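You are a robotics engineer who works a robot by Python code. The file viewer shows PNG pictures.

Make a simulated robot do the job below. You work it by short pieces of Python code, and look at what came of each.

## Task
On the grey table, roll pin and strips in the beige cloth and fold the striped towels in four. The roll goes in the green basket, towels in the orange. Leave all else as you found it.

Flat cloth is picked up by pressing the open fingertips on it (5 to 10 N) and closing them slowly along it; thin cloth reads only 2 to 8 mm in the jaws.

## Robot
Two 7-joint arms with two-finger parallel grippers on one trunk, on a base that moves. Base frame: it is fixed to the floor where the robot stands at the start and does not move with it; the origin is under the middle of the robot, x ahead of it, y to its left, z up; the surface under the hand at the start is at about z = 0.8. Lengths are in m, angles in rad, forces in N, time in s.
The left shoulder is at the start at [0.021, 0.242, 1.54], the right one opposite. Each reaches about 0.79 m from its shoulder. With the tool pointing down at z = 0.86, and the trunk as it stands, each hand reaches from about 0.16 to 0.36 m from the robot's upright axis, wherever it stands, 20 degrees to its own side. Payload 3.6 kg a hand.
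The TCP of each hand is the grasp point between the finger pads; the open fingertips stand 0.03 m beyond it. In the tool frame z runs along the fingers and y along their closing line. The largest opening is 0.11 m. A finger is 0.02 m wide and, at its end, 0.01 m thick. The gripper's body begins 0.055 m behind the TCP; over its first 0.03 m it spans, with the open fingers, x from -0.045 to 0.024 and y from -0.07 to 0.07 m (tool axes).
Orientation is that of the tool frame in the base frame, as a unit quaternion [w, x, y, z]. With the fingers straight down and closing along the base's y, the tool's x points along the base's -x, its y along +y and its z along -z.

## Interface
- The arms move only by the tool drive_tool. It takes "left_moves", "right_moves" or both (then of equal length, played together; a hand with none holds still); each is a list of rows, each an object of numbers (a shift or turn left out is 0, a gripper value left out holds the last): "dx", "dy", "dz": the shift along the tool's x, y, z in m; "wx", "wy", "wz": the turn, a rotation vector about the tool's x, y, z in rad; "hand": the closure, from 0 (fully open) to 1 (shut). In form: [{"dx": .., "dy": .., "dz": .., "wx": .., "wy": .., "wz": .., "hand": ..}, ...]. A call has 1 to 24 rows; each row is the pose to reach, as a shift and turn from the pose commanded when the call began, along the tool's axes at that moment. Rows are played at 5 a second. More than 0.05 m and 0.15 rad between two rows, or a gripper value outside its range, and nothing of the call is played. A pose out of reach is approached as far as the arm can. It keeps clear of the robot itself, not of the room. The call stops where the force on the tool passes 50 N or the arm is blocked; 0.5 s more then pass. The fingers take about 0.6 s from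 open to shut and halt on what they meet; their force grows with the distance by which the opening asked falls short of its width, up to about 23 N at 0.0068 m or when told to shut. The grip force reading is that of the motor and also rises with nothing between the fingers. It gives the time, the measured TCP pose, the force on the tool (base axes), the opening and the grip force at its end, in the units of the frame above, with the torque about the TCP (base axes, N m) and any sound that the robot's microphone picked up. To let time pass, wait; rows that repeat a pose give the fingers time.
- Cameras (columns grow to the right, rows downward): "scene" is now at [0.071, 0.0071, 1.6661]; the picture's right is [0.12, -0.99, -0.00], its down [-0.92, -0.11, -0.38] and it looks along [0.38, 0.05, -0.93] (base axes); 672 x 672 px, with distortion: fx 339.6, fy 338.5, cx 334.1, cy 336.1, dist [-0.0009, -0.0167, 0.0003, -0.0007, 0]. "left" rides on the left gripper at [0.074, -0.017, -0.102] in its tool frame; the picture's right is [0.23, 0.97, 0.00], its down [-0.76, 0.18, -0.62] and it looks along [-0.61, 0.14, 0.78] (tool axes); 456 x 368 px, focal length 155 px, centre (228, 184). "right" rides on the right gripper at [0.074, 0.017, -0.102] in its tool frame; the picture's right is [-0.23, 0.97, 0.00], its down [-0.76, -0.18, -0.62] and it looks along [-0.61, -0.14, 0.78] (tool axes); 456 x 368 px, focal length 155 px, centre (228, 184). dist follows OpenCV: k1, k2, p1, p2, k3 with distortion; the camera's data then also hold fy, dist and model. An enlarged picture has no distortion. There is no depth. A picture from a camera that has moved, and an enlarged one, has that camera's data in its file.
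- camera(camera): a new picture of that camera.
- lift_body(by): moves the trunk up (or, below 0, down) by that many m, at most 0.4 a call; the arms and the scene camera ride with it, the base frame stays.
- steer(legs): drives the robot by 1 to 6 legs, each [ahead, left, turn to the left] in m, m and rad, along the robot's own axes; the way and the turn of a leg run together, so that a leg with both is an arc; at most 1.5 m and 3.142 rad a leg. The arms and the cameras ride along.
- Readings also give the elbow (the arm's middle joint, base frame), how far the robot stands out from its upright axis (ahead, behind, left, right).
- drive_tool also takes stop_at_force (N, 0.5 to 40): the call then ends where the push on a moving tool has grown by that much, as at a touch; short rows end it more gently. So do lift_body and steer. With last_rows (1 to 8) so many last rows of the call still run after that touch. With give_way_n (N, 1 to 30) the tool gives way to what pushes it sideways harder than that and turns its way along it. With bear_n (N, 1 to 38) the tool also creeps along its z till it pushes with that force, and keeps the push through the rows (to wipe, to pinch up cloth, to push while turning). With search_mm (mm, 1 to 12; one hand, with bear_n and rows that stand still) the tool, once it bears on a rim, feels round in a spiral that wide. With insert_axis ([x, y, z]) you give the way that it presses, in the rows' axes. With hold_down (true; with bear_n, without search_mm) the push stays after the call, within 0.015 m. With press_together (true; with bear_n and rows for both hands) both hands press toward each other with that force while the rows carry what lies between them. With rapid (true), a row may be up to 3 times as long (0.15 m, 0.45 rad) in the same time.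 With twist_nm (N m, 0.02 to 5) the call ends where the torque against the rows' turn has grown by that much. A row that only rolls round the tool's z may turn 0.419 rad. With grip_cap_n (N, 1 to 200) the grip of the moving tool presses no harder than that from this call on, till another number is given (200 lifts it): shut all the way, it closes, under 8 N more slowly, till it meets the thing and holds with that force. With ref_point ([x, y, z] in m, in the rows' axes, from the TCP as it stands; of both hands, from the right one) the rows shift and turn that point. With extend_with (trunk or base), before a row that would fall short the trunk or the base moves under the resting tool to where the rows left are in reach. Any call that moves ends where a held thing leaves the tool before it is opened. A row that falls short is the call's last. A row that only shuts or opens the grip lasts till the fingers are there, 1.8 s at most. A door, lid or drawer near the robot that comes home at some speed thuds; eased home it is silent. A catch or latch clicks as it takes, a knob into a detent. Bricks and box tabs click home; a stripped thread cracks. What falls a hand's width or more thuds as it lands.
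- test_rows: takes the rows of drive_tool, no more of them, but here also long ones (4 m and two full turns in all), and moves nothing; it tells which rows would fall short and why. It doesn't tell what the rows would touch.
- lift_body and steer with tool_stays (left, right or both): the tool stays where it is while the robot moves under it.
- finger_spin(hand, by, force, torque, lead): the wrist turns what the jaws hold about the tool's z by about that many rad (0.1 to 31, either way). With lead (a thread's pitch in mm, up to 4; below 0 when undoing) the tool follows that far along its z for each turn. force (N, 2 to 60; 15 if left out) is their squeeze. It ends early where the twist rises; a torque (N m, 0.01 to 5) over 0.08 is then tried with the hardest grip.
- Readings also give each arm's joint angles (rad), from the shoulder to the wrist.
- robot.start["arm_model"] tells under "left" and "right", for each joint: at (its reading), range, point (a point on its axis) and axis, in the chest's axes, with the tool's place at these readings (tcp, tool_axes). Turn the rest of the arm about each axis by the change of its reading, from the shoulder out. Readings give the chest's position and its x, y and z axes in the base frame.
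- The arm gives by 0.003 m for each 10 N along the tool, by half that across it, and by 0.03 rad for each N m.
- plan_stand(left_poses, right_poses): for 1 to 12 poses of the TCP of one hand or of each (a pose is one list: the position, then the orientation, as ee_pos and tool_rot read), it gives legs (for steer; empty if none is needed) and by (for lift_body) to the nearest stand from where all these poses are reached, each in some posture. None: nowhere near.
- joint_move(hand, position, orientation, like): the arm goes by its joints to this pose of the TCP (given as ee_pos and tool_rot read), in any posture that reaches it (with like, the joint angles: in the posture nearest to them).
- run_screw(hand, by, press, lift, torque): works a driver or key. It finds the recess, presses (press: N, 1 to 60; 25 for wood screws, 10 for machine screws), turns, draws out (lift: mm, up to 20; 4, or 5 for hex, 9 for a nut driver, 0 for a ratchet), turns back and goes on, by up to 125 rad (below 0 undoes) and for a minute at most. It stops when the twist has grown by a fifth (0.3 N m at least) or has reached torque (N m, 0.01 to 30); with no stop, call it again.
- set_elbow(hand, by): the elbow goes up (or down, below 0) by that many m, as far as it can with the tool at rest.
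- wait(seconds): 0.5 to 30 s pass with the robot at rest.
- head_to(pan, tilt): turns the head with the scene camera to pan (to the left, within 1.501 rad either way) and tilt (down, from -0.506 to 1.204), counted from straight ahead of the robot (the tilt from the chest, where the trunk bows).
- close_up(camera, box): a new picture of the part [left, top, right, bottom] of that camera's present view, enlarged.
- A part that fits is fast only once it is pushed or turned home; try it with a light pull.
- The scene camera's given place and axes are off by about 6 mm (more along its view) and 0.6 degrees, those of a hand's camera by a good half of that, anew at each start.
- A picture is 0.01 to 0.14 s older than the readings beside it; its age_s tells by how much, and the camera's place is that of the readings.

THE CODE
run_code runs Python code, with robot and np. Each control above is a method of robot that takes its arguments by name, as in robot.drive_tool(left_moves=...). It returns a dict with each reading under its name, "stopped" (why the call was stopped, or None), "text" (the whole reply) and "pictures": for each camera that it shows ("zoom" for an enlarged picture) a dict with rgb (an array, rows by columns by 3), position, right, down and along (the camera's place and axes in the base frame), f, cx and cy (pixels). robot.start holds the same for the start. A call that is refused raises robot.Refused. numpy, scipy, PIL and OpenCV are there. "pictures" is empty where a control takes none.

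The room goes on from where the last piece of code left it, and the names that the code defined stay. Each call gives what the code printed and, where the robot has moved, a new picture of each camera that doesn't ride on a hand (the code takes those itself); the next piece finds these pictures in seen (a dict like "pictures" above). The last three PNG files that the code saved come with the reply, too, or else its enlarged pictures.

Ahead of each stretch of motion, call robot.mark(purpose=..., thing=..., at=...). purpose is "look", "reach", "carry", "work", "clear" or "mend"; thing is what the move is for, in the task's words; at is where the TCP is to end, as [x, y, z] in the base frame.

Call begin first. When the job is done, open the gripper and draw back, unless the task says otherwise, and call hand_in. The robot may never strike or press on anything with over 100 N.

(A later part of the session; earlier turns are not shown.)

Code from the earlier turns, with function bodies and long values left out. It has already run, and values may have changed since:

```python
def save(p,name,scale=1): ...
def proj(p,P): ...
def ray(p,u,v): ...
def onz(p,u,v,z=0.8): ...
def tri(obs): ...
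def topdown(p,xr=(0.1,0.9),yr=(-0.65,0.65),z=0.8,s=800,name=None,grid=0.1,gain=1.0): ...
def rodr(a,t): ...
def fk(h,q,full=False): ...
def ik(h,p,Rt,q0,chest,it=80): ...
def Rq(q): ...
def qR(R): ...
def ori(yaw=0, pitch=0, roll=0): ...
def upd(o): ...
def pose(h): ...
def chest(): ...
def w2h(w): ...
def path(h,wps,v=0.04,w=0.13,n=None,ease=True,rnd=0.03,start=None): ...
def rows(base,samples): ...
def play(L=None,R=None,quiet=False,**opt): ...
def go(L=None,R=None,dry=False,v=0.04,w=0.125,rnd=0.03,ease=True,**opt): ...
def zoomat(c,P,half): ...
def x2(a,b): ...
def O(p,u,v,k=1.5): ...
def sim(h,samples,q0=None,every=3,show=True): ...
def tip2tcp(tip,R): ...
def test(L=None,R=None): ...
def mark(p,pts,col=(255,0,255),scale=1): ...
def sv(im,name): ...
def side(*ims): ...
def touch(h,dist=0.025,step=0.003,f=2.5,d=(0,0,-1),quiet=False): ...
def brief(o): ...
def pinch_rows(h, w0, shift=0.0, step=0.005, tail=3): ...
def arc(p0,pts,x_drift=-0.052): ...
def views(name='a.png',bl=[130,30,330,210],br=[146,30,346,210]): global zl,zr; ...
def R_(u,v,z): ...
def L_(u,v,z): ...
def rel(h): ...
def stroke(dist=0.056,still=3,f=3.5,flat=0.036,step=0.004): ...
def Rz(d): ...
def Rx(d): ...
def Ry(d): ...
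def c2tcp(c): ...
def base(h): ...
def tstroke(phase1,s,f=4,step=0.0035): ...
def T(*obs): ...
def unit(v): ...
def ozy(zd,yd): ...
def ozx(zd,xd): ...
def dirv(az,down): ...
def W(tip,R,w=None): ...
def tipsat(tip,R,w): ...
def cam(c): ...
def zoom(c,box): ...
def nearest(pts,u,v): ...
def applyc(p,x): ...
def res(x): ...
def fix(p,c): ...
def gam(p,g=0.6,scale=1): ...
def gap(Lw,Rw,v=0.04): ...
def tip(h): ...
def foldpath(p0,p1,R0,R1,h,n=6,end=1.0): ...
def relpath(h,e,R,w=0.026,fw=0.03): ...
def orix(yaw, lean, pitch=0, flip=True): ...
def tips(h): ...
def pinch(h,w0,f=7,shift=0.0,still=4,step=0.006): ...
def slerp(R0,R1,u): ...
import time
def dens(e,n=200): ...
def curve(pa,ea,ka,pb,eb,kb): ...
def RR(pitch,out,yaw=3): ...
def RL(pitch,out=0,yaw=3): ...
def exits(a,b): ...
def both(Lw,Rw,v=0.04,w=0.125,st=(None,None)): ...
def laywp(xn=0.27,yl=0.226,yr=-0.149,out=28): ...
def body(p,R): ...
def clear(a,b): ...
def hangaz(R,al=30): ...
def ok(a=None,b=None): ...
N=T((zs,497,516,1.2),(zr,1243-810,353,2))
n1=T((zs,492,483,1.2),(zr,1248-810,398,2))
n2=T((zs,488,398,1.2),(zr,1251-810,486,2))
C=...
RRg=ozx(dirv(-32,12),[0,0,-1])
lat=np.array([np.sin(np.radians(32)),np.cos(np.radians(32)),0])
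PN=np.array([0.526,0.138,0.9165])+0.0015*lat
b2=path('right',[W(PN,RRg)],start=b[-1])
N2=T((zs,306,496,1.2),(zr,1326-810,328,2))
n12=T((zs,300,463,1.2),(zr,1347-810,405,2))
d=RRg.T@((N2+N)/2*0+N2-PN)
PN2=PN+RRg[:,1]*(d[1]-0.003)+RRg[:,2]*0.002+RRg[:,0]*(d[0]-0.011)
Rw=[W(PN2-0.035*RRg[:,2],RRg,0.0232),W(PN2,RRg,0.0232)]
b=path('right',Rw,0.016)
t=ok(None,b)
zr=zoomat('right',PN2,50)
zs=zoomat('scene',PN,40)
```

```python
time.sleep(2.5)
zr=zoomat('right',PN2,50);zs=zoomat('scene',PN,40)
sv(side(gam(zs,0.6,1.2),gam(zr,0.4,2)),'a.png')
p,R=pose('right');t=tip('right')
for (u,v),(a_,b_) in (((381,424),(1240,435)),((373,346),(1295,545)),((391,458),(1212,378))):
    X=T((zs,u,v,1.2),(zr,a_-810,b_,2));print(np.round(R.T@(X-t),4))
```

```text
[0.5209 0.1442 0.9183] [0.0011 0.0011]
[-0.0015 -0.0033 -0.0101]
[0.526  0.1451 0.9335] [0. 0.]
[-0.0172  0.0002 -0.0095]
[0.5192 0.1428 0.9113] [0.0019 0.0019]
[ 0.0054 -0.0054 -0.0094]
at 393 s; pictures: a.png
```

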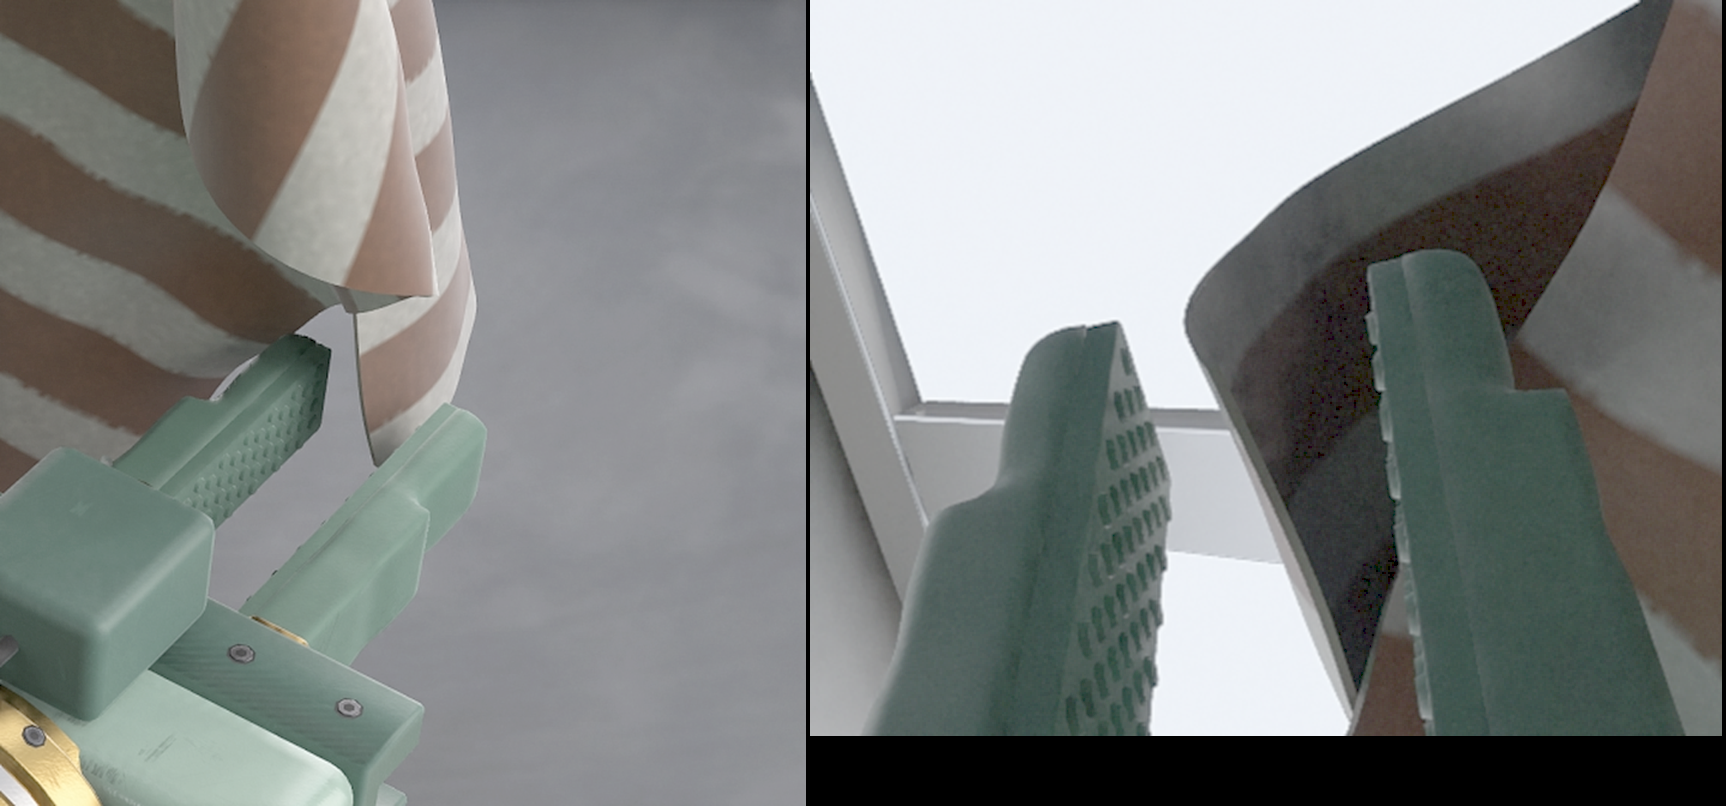

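```python
PN3=PN2+RRg@np.array([0,-0.003,0.008])
b=path('right',[W(PN3,RRg,0.015)],n=3)
play(None,b)
zr0=zoomat('right',PN3,50);zs0=zoomat('scene',PN,40)
p,R=base('right')
play(R=[(p,R,1.0)],grip_cap_n=200)
zr=zoomat('right',PN3,50);zs=zoomat('scene',PN,40)
sv(side(gam(zs0,0.6,1.2),gam(zr0,0.4,2)),'a.png');sv(side(gam(zs,0.6,1.2),gam(zr,0.4,2)),'b.png')
```

```text
t=393.4 stop=None
 l p=[0.5169, 0.1697, 1.3074] F=[0.1, 0.1, 0.1] w=0.0022 gf=6.7 q=[2.23, -0.27, -1.9, 1.16, 2.24, -2.49, 1.26] el=[0.28, 0.3, 1.42]
 r p=[0.5109, 0.1526, 0.9204] F=[-1.3, -1.5, 1.2] w=0.0151 gf=0.1 q=[0.7, -0.14, -1.24, 1.08, -0.08, -2.11, 2.44] el=[0.23, -0.0, 1.02]
 !! stops so far: 1
t=394.4 stop=None
 l p=[0.5169, 0.1697, 1.3074] F=[0.1, -0.1, 0.2] w=0.0022 gf=6.2 q=[2.23, -0.27, -1.9, 1.16, 2.24, -2.49, 1.26] el=[0.28, 0.3, 1.42]
 r p=[0.5109, 0.1524, 0.9201] F=[-1.3, -1.5, 1.0] w=0.0019 gf=23.3 q=[0.7, -0.14, -1.24, 1.08, -0.08, -2.11, 2.44] el=[0.23, -0.0, 1.02]
 !! stops so far: 1
at 395 s; pictures: scene, a.png, b.png
```

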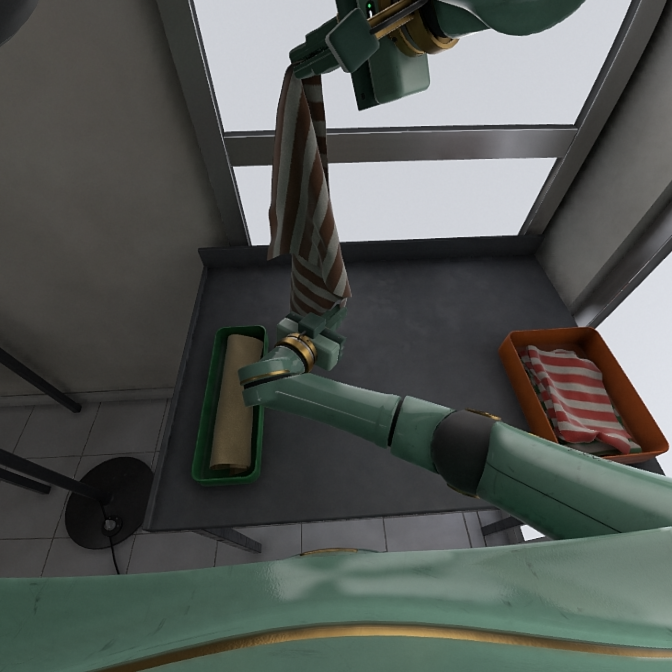

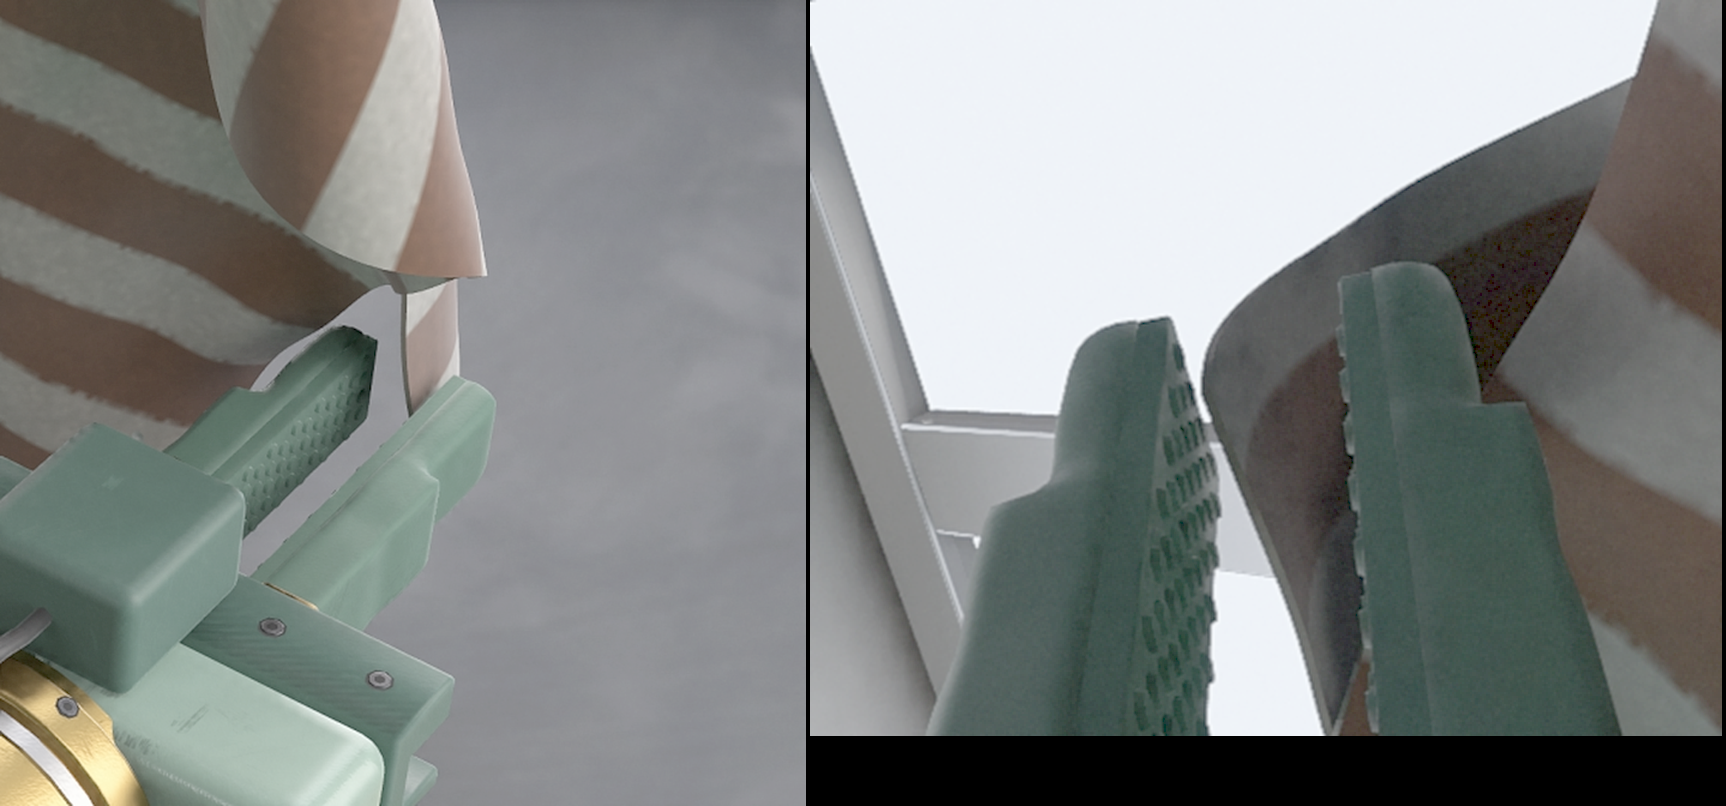

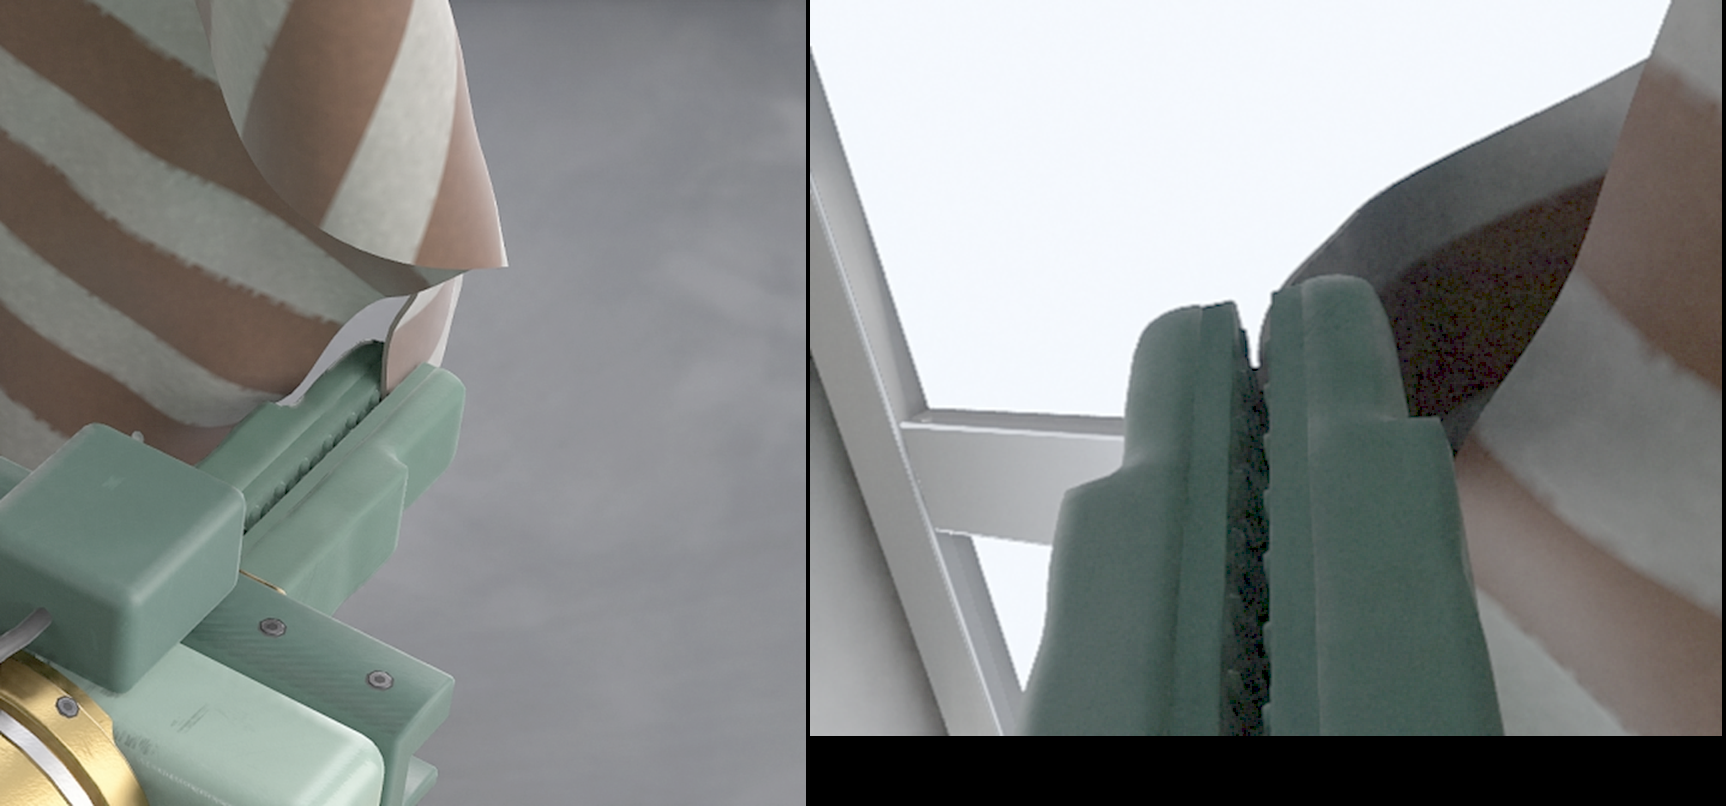

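```python
eL=np.array([-0.01,0,0.014]);eR=np.array([-0.01,0,0.020])
pl,Rl=pose('left');pr,Rr=pose('right');print(np.linalg.norm(pl+Rl@eL-pr-Rr@eR))
RLs=RL(45);RRs=RR(45,0)
Lw=[W([0.555,0.225,1.215],slerp(Rl,RLs,0.5)),W([0.575,0.226,1.075],RLs)]
Rw=[W([0.555,0.0,0.965],ozx(dirv(-12,26),[0,-0.7,-0.7])),W([0.594,-0.152,1.075],RRs)]
a,b=both(Lw,Rw,v=0.028);print(len(a),exits(a,b));print(ok(a,b));sim('left',a);sim('right',b);
```

```text
0.3762474340172597
19 [0.368 0.356 0.344 0.332 0.323 0.315 0.309 0.304 0.299 0.295 0.291 0.291
 0.294 0.301 0.312 0.326 0.339 0.351 0.359]
every row is in reach
l 0 [0.518 0.173 1.302] el [0.28 0.31 1.41] q [ 2.21 -0.24 -1.88  1.2   2.2  -2.47  1.25] err 0.0000
l 3 [0.525 0.191 1.271] el [0.31 0.36 1.4 ] q [ 2.11 -0.07 -1.78  1.41  2.   -2.38  1.15] err 0.0000
l 6 [0.532 0.208 1.237] el [0.32 0.41 1.36] q [ 1.97  0.08 -1.68  1.58  1.78 -2.26  0.99] err 0.0000
l 9 [0.538 0.216 1.2  ] el [0.33 0.44 1.32] q [ 1.85  0.17 -1.64  1.66  1.61 -2.13  0.83] err 0.0000
l 12 [0.544 0.22  1.16 ] el [0.33 0.46 1.29] q [ 1.74  0.24 -1.62  1.71  1.45 -1.97  0.68] err 0.0000
l 15 [0.55  0.223 1.12 ] el [0.32 0.48 1.26] q [ 1.65  0.3  -1.61  1.72  1.3  -1.79  0.51] err 0.0000
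l 18 [0.554 0.225 1.096] el [0.32 0.49 1.25] q [ 1.6   0.33 -1.61  1.72  1.23 -1.67  0.4 ] err 0.0001
r 0 [0.512 0.144 0.924] el [ 0.23 -0.02  1.02] q [ 0.7  -0.09 -1.25  1.15 -0.06 -2.11  2.37] err 0.0000
r 3 [0.517 0.099 0.941] el [ 0.25 -0.1   1.02] q [ 0.75  0.17 -1.32  1.5   0.09 -2.08  2.02] err 0.0000
r 6 [0.523 0.051 0.96 ] el [ 0.27 -0.17  1.06] q [ 0.85  0.42 -1.39  1.76  0.27 -2.    1.68] err 0.0000
r 9 [0.53  0.001 0.983] el [ 0.28 -0.24  1.11] q [ 1.01  0.65 -1.47  1.94  0.46 -1.84  1.33] err 0.0000
r 12 [ 0.546 -0.057  1.025] el [ 0.27 -0.3   1.18] q [ 1.24  0.91 -1.55  2.05  0.62 -1.51  0.85] err 0.0000
r 15 [ 0.563 -0.117  1.069] el [ 0.24 -0.34  1.23] q [ 1.47  1.1  -1.59  2.01  0.92 -1.21  0.2 ] err 0.0000
r 18 [ 0.573 -0.153  1.096] el [ 0.22 -0.35  1.26] q [ 1.59  1.16 -1.61  1.92  1.19 -1.14 -0.26] err 0.0000
at 395 s; pictures: scene
```

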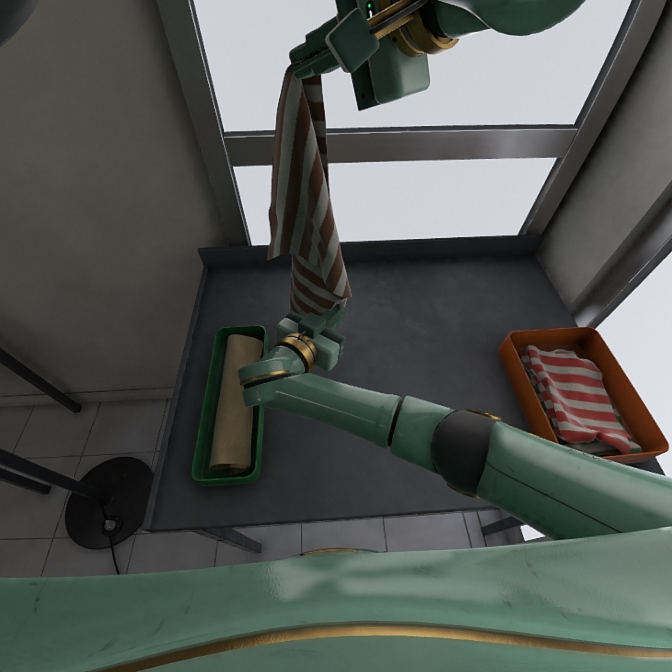

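```python
Lw=[W([0.555,0.228,1.24],slerp(Rl,RLs,0.5)),W([0.575,0.232,1.087],RLs)]
Rw=[W([0.555,0.0,0.99],ozx(dirv(-12,26),[0,-0.7,-0.7])),W([0.594,-0.155,1.087],RRs)]
a,b=both(Lw,Rw,v=0.028);print(len(a),exits(a,b));t=ok(a,b);print(t)
robot.mark(purpose='work',thing='brown striped towel',at=Lw[-1][0].tolist())
if 'every row' in t: play(a,b)
time.sleep(2.5)
zs=zoomat('scene',[0.58,0.04,0.97],135)
sv(gam(zs,0.7,1.6),'a.png')
zl=zoom('left',[100,40,280,185]);zr=zoom('right',[190,60,370,205]);sv(side(gam(zl,0.7,1.6),gam(zr,0.7,1.6)),'b.png')
```

```text
19 [0.368 0.357 0.345 0.335 0.326 0.319 0.312 0.305 0.299 0.294 0.291 0.293
 0.298 0.306 0.318 0.333 0.348 0.359 0.368]
every row is in reach
t=398.9 stop=None
 l p=[0.5532, 0.2315, 1.1077] F=[0.2, 0.1, 0.5] w=0.0022 gf=6.2 q=[1.59, 0.35, -1.56, 1.74, 1.26, -1.72, 0.38] el=[0.32, 0.5, 1.24]
 r p=[0.5715, -0.1571, 1.1069] F=[-1.5, -1.0, 0.6] w=0.0019 gf=22.9 q=[1.55, 1.18, -1.52, 1.93, 1.22, -1.18, -0.28] el=[0.22, -0.36, 1.25]
 !! stops so far: 1
at 401 s; pictures: scene, a.png, b.png
```

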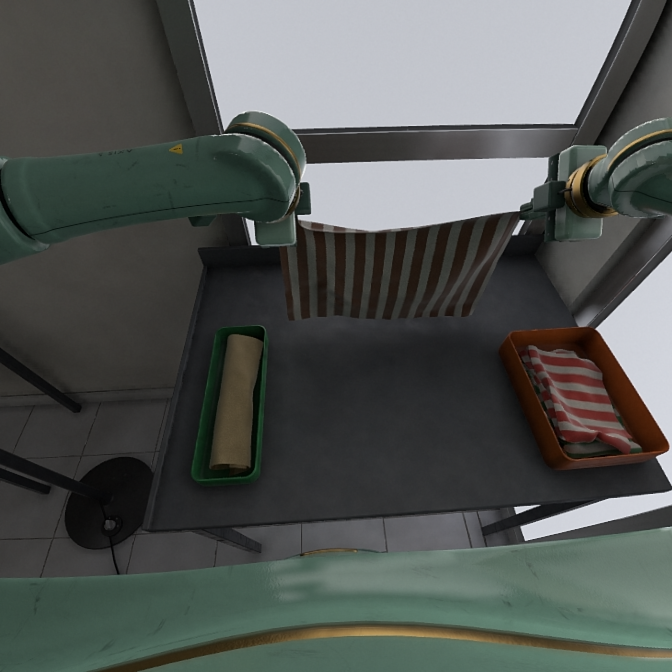

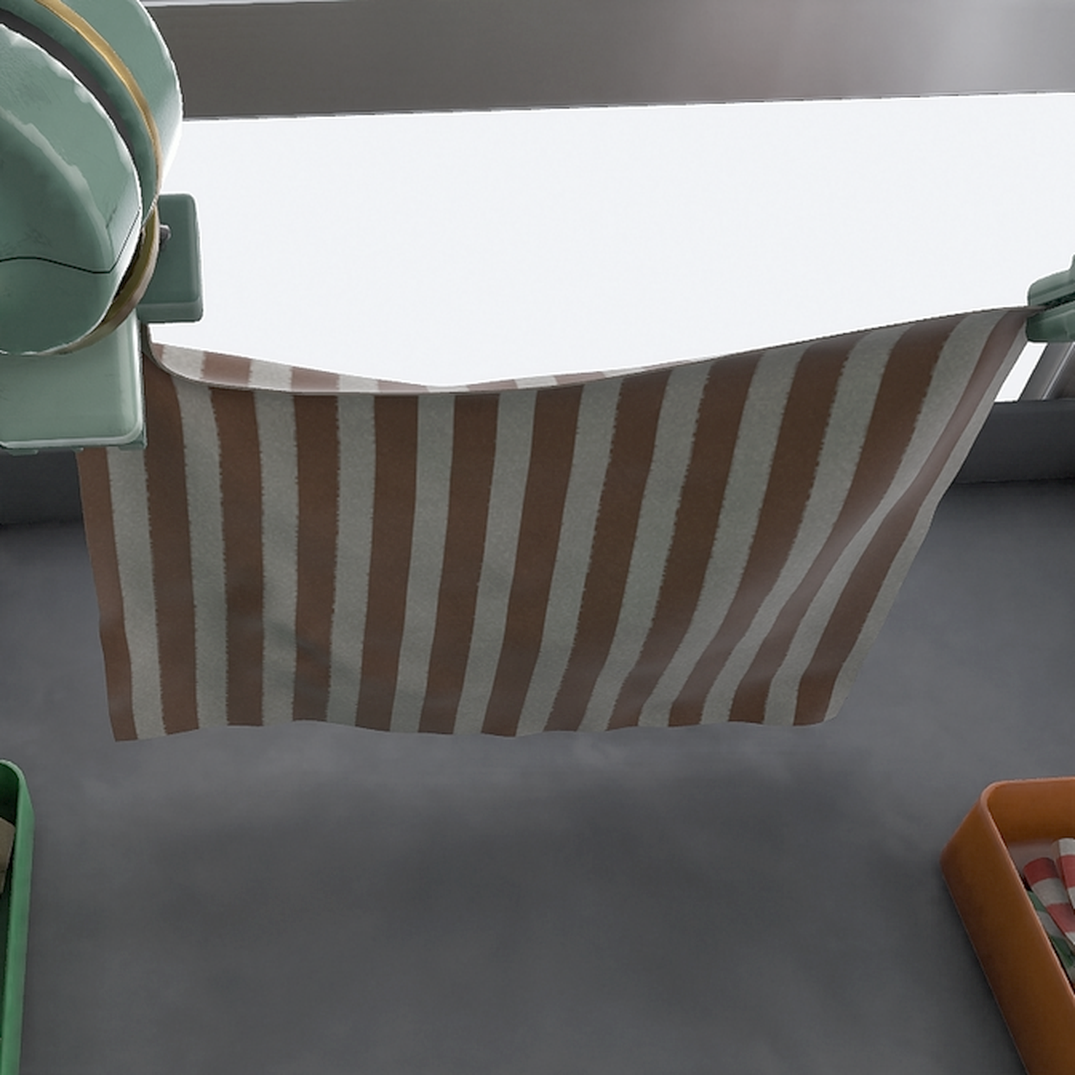

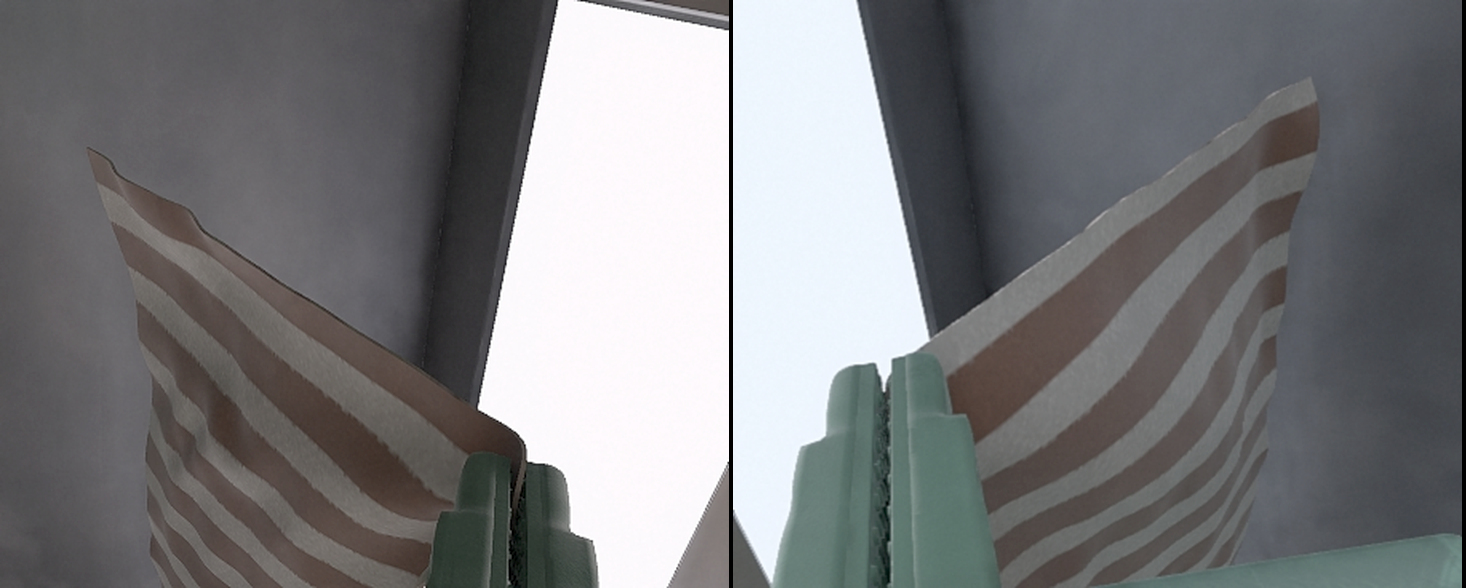

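```python
BL=T((zs,115,741,1.6),(zl,88,148,1.6));BR=T((zs,838,712,1.6),(zr,1311-733,77,1.6));print(np.linalg.norm(BL-BR))
# top edge length in the plane of the grips (lower bound)
es=np.array([(146,325),(152,355),(175,375),(215,388),(290,394),(380,394),(460,394),(540,388),(620,374),(710,359),(790,344),(870,329),(950,316),(1028,306)],float)/1.6
pts=np.array([onz(zs,u,v,1.092) for u,v in es]);print(np.round(pts,3),np.linalg.norm(np.diff(pts,axis=0),axis=1).sum())
zl2=zoom('left',[175,130,275,211]);zr2=zoom('right',[180,125,280,206]);sv(side(gam(zl2,0.5,1.6),gam(zr2,0.5,1.6)),'a.png')
```

```text
[0.5704 0.2488 0.829 ] [0.0015 0.0015]
[ 0.5976 -0.1588  0.8226] [0.0023 0.0023]
0.4085898557507228
[[ 0.569  0.212  1.092]
 [ 0.55   0.208  1.092]
 [ 0.538  0.198  1.092]
 [ 0.53   0.183  1.092]
 [ 0.527  0.155  1.092]
 [ 0.528  0.122  1.092]
 [ 0.528  0.092  1.092]
 [ 0.532  0.061  1.092]
 [ 0.541  0.03   1.092]
 [ 0.551 -0.006  1.092]
 [ 0.561 -0.039  1.092]
 [ 0.571 -0.072  1.092]
 [ 0.58  -0.106  1.092]
 [ 0.587 -0.139  1.092]] 0.3821486044648211
at 401 s; pictures: a.png
```

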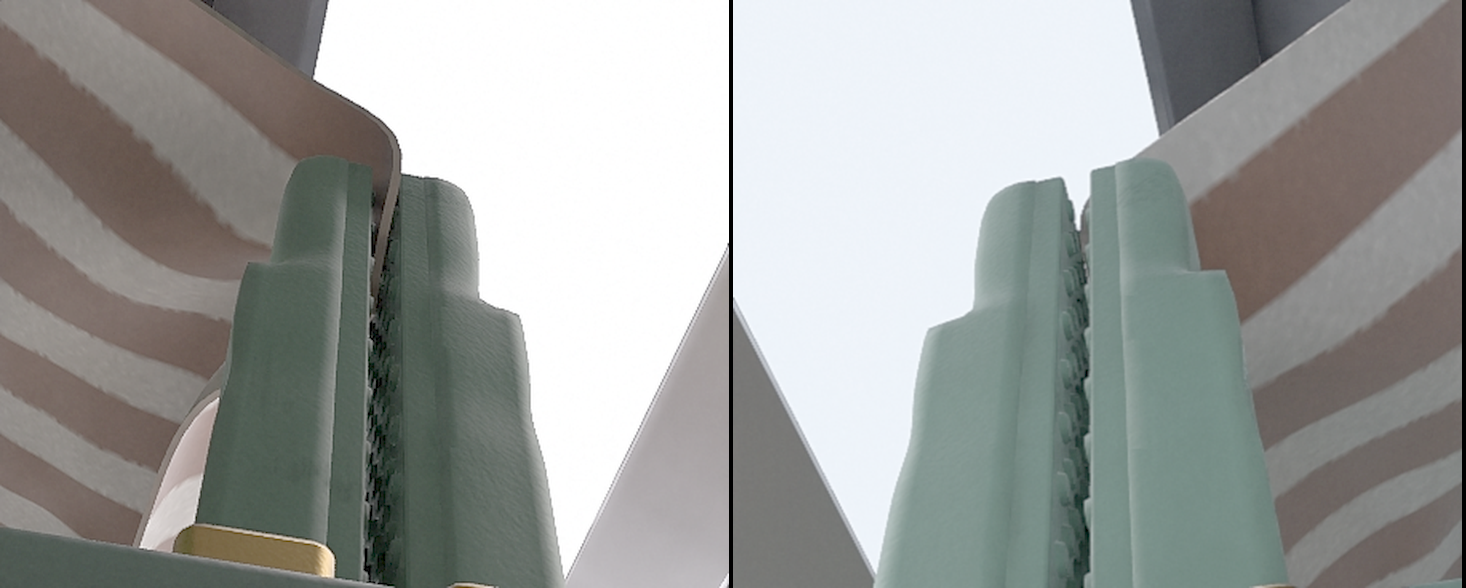

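```python
xn=0.258;yl=0.233;yr=-0.157
L2=[W([0.548,yl+0.001,1.04],RL(42,-10)),W([xn+0.105,yl-0.007,0.922],RL(26,-15)),W([xn,yl-0.013,0.825],RL(10,-15))]
R2=[W([0.567,yr+0.001,1.04],RR(42,0)),W([xn+0.124,yr-0.007,0.922],RR(26,0)),W([xn+0.019,yr-0.013,0.823],RR(10,0))]
a2,b2=both(L2,R2,v=0.033);print(exits(a2,b2));t=ok(a2,b2);print(t)
print(np.round(body(*a2[-1][:2])[:,2].min(),3),np.round(body(*b2[-1][:2])[12:,2].min(),3))
robot.mark(purpose='work',thing='brown striped towel',at=L2[-1][0].tolist())
if 'every row' in t: play(a2,b2)
zs=zoomat('scene',[0.40,0.04,0.8],150)
sv(topdown(zs,(0.18,0.65),(-0.25,0.33),z=0.802,s=1800,gain=1.4,grid=0.05),'a.png')
l=cam('left');r=cam('right');sv(side(gam(l,0.7,1.6),gam(r,0.7,1.6)),'b.png')
```

```text
[0.371 0.372 0.374 0.374 0.374 0.374 0.375 0.375 0.375 0.375 0.375 0.375
 0.375 0.375]
every row is in reach
0.817 0.895
t=404.2 stop=None
 l p=[0.2529, 0.2278, 0.8538] F=[-0.5, 0.0, 0.5] w=0.0022 gf=6.5 q=[1.0, 0.59, -1.82, 2.2, 0.95, -1.45, 0.6] el=[0.23, 0.56, 1.09]
 r p=[0.27, -0.1724, 0.8539] F=[-0.7, 0.1, -0.4] w=0.0019 gf=23.2 q=[1.08, 1.39, -1.92, 2.29, 0.9, -1.12, 0.0] el=[0.14, -0.38, 1.21]
 !! stops so far: 1
at 404 s; pictures: scene, a.png, b.png
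```

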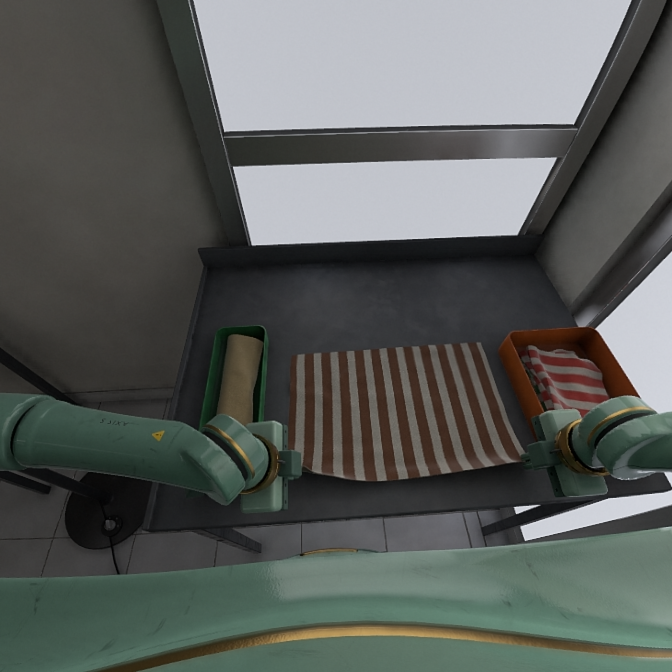

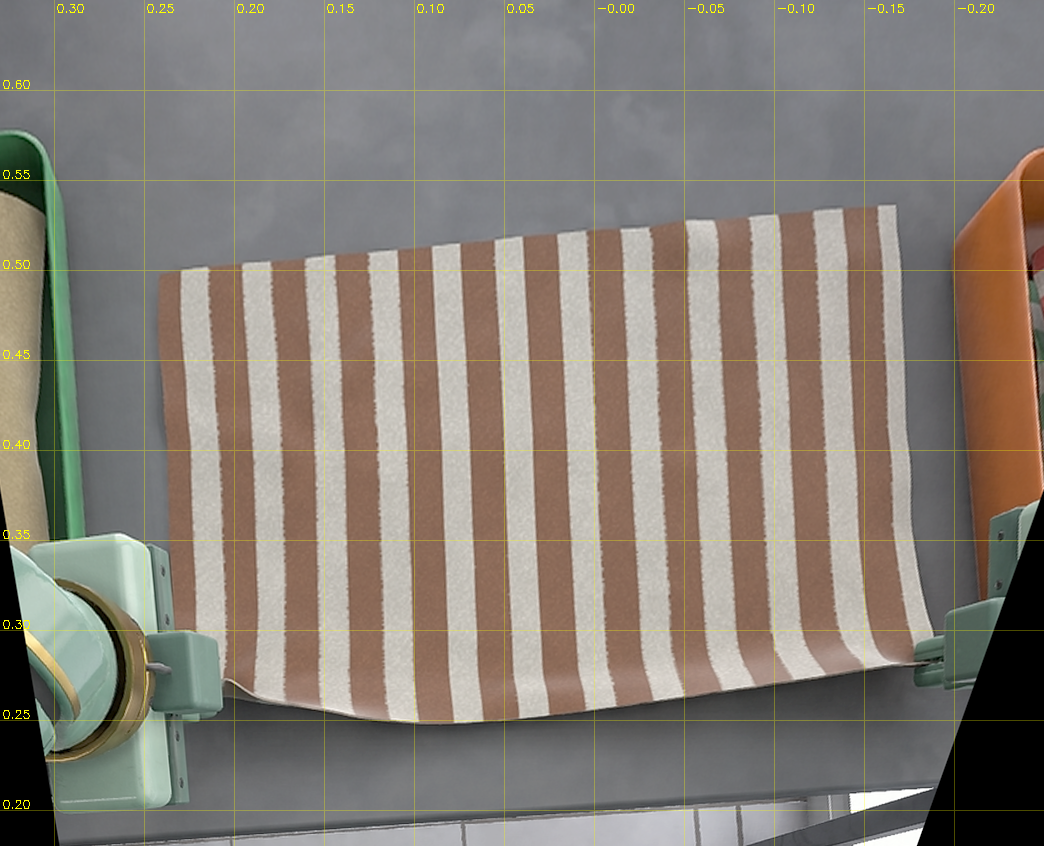

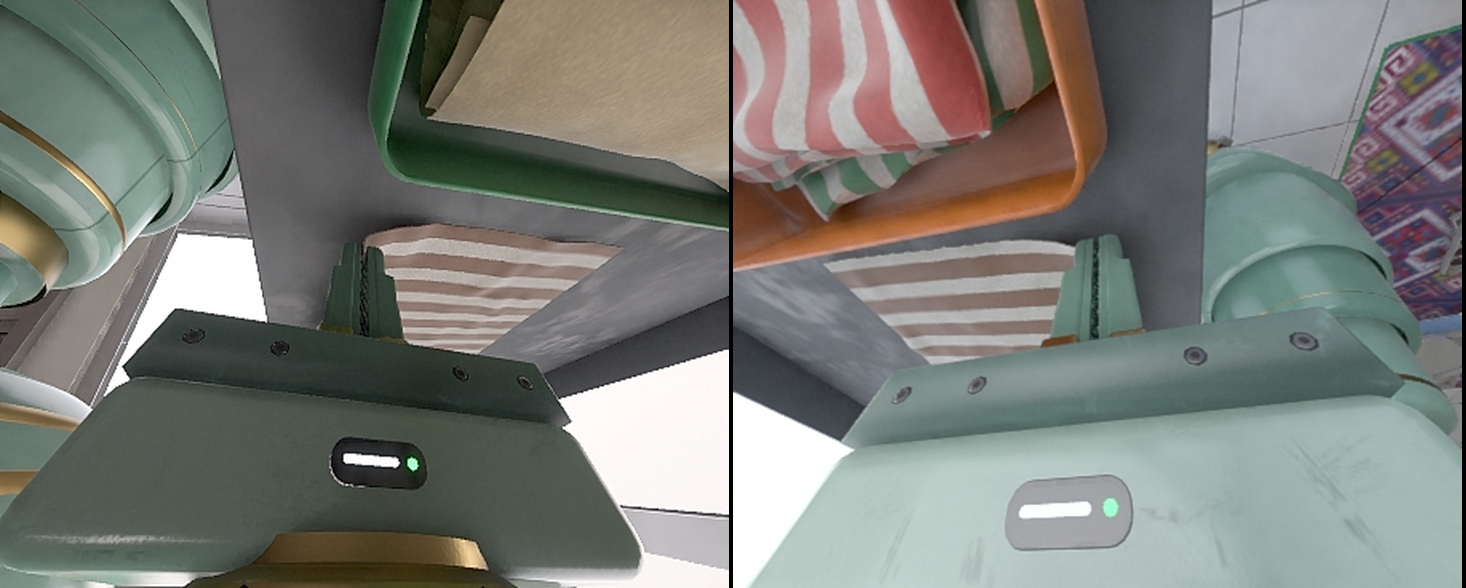

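```python
FL=np.array([0.498,0.241,0.802]);FR=np.array([0.536,-0.167,0.802])
v_=unit(FL-FR);u_=np.array([v_[1],-v_[0],0]);yw=np.degrees(np.arctan2(u_[1],u_[0]));print(yw)
EL=FL-0.016*u_-0.013*v_;EL[2]=0.818
ER=FR-0.011*u_+0.005*v_;ER[2]=0.815
RLe=RL(-12,-14,yw);RRe=RR(-10,4,yw)
L3=foldpath(tip('left'),EL,pose('left')[1],RLe,0.085);R3=foldpath(tip('right'),ER,pose('right')[1],RRe,0.085)
a3,b3=both(L3,R3,v=0.03);print(EL,ER,exits(a3,b3));t=ok(a3,b3);print(t)
ql,_=sim('left',a3,every=20);qr,_=sim('right',b3,every=20)
robot.mark(purpose='work',thing='brown striped towel (first fold)',at=L3[-1][0].tolist())
if 'every row' in t:
    play(a3,b3)
    zs=zoomat('scene',[0.40,0.04,0.8],150)
    sv(topdown(zs,(0.25,0.62),(-0.25,0.33),z=0.802,s=1800,gain=1.4,grid=0.05),'a.png')
    zl=zoom('left',[130,70,330,231]);zr=zoom('right',[126,70,326,231]);sv(side(mark(zl,[FL],scale=1.7),mark(zr,[FR],scale=1.7)),'b.png')
```

```text
5.321021232701211
[0.4833 0.2266 0.818 ] [ 0.5246 -0.163   0.815 ] [0.377 0.377 0.377 0.377 0.376 0.376 0.376 0.376 0.376 0.376 0.375 0.375]
every row is in reach
l 0 [0.265 0.228 0.865] el [0.23 0.56 1.1 ] q [ 1.05  0.59 -1.8   2.19  1.04 -1.43  0.57] err 0.0000
l 11 [0.489 0.234 0.846] el [0.3  0.44 1.13] q [ 1.2   0.17 -1.56  0.89  2.01 -1.46 -0.44] err 0.0000
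r 0 [ 0.284 -0.172  0.865] el [ 0.14 -0.38  1.21] q [ 1.13  1.38 -1.9   2.28  1.02 -1.16 -0.05] err 0.0000
r 11 [ 0.53  -0.16   0.844] el [ 0.32 -0.22  1.16] q [ 1.28  0.6  -1.72  0.93  1.97 -1.53 -0.79] err 0.0000
t=407.3 stop=None
 l p=[0.4887, 0.2336, 0.8463] F=[0.1, 0.1, 0.6] w=0.0022 gf=6.6 q=[1.18, 0.17, -1.53, 0.88, 2.0, -1.48, -0.44] el=[0.3, 0.44, 1.13]
 r p=[0.5298, -0.1601, 0.8449] F=[-0.3, 0.0, -0.2] w=0.0019 gf=22.5 q=[1.27, 0.61, -1.7, 0.94, 1.95, -1.54, -0.78] el=[0.32, -0.23, 1.16]
 !! stops so far: 1
at 407 s; pictures: scene, a.png, b.png
```

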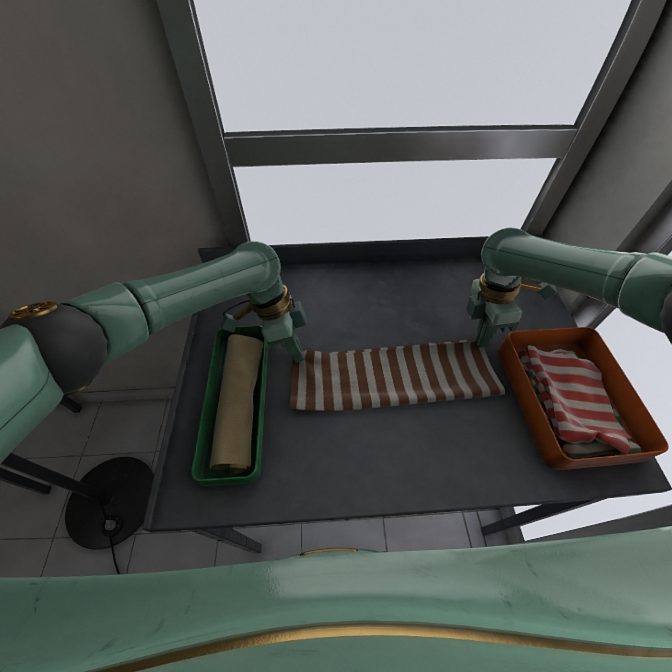

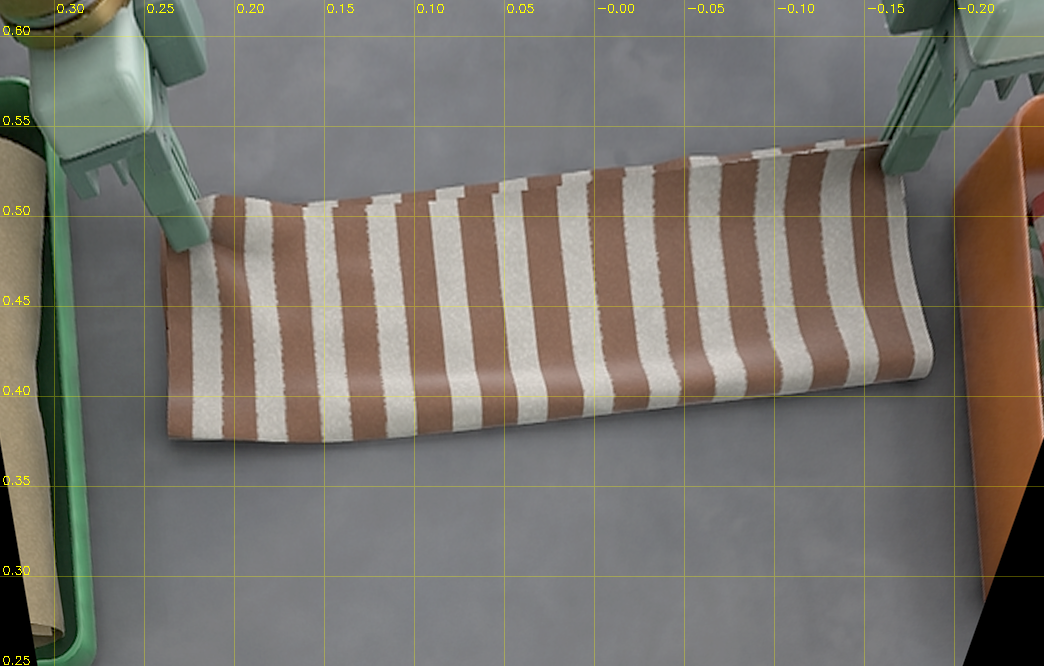

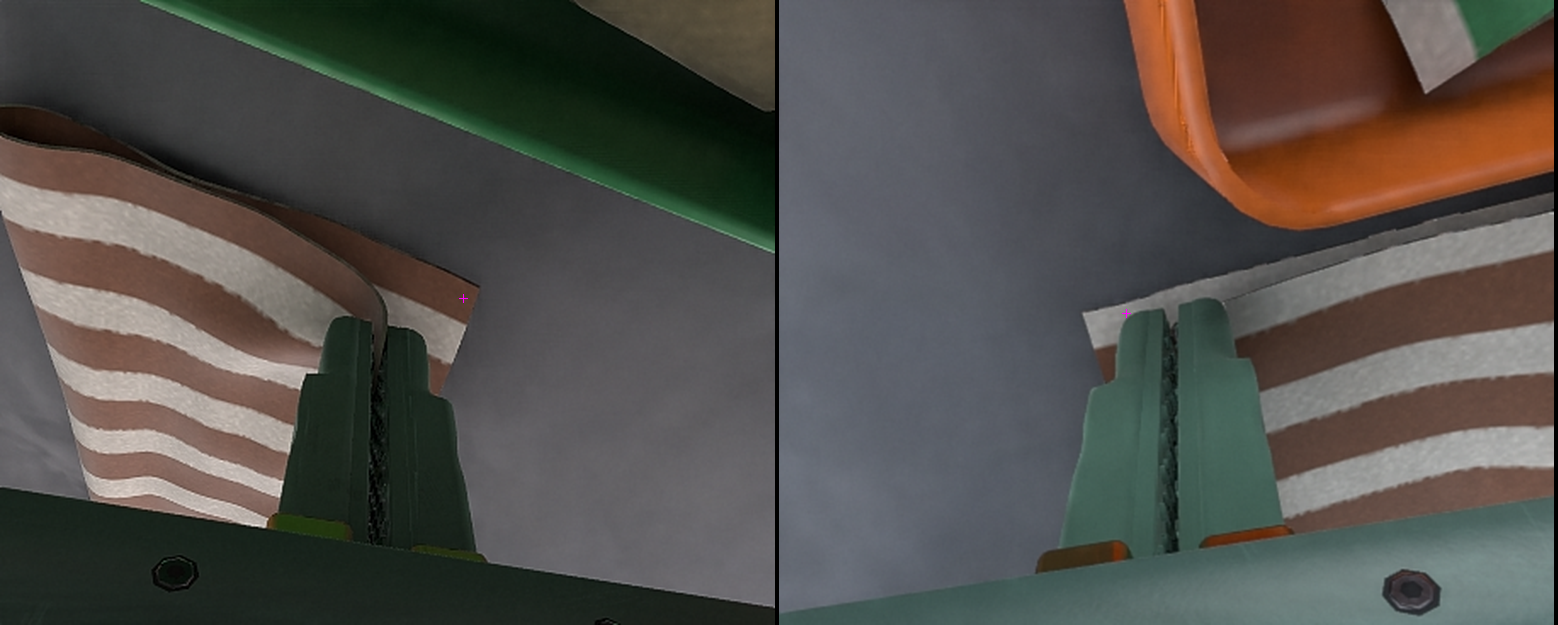

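```python
print(onz(zl,480/1.7,286/1.7,0.802),onz(zr,(1083-779)/1.7,313/1.7,0.802))
EL2=EL+np.array([0.002,0.002,0]);ER2=ER+np.array([0.007,0,0])
RRe2=RR(-7,4,yw)
a1=path('left',[W(EL2,RLe)],n=1);b1=path('right',[W(ER2,RRe2)],n=1)
a2=path('left',[W(EL2,RLe,0.026)],n=3,start=a1[-1]);b2=path('right',[W(ER2,RRe2,0.026)],n=3,start=b1[-1])
Ls=[W(EL2+0.02*u_+[0,0,0.002],RL(-5,-13,yw),0.026),W(EL2+0.028*u_+[0,0,0.05],RL(5,-8,yw),0.026)]
Rs=[W(ER2+0.016*u_+[0,0,0.002],RR(0,5,yw),0.026),W(ER2+0.02*u_+[0,0.005,0.05],RR(6,8,yw),0.026)]
a3,b3=both(Ls,Rs,v=0.018,st=(a2[-1],b2[-1]))
A=a1+a2+a3;B=b1+b2+b3;t=ok(A,B);print(t)
robot.mark(purpose='clear',thing='brown striped towel (first fold)',at=A[-1][0].tolist())
if 'every row' in t:
    play(A,B)
    zs=zoomat('scene',[0.40,0.04,0.8],150)
    sv(topdown(zs,(0.25,0.62),(-0.25,0.33),z=0.804,s=1800,gain=1.4,grid=0.05),'a.png')
    zl=zoom('left',[130,70,330,231]);zr=zoom('right',[126,70,326,231]);sv(side(mark(zl,[],scale=1.7),mark(zr,[],scale=1.7)),'b.png')
```

```text
[0.5004 0.2462 0.802 ] [ 0.5471 -0.1689  0.802 ]
every row is in reach
t=410.0 stop=None
 l p=[0.5106, 0.2369, 0.8974] F=[0.2, -0.2, 0.3] w=0.0262 gf=0.0 q=[1.33, 0.28, -1.65, 1.26, 1.69, -1.35, -0.14] el=[0.31, 0.47, 1.16]
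 r p=[0.5484, -0.1517, 0.8943] F=[-0.4, 0.0, 0.6] w=0.0257 gf=0.1 q=[1.39, 0.77, -1.75, 1.33, 1.66, -1.38, -0.52] el=[0.3, -0.27, 1.2]
 !! stops so far: 1
at 410 s; pictures: scene, a.png, b.png
```

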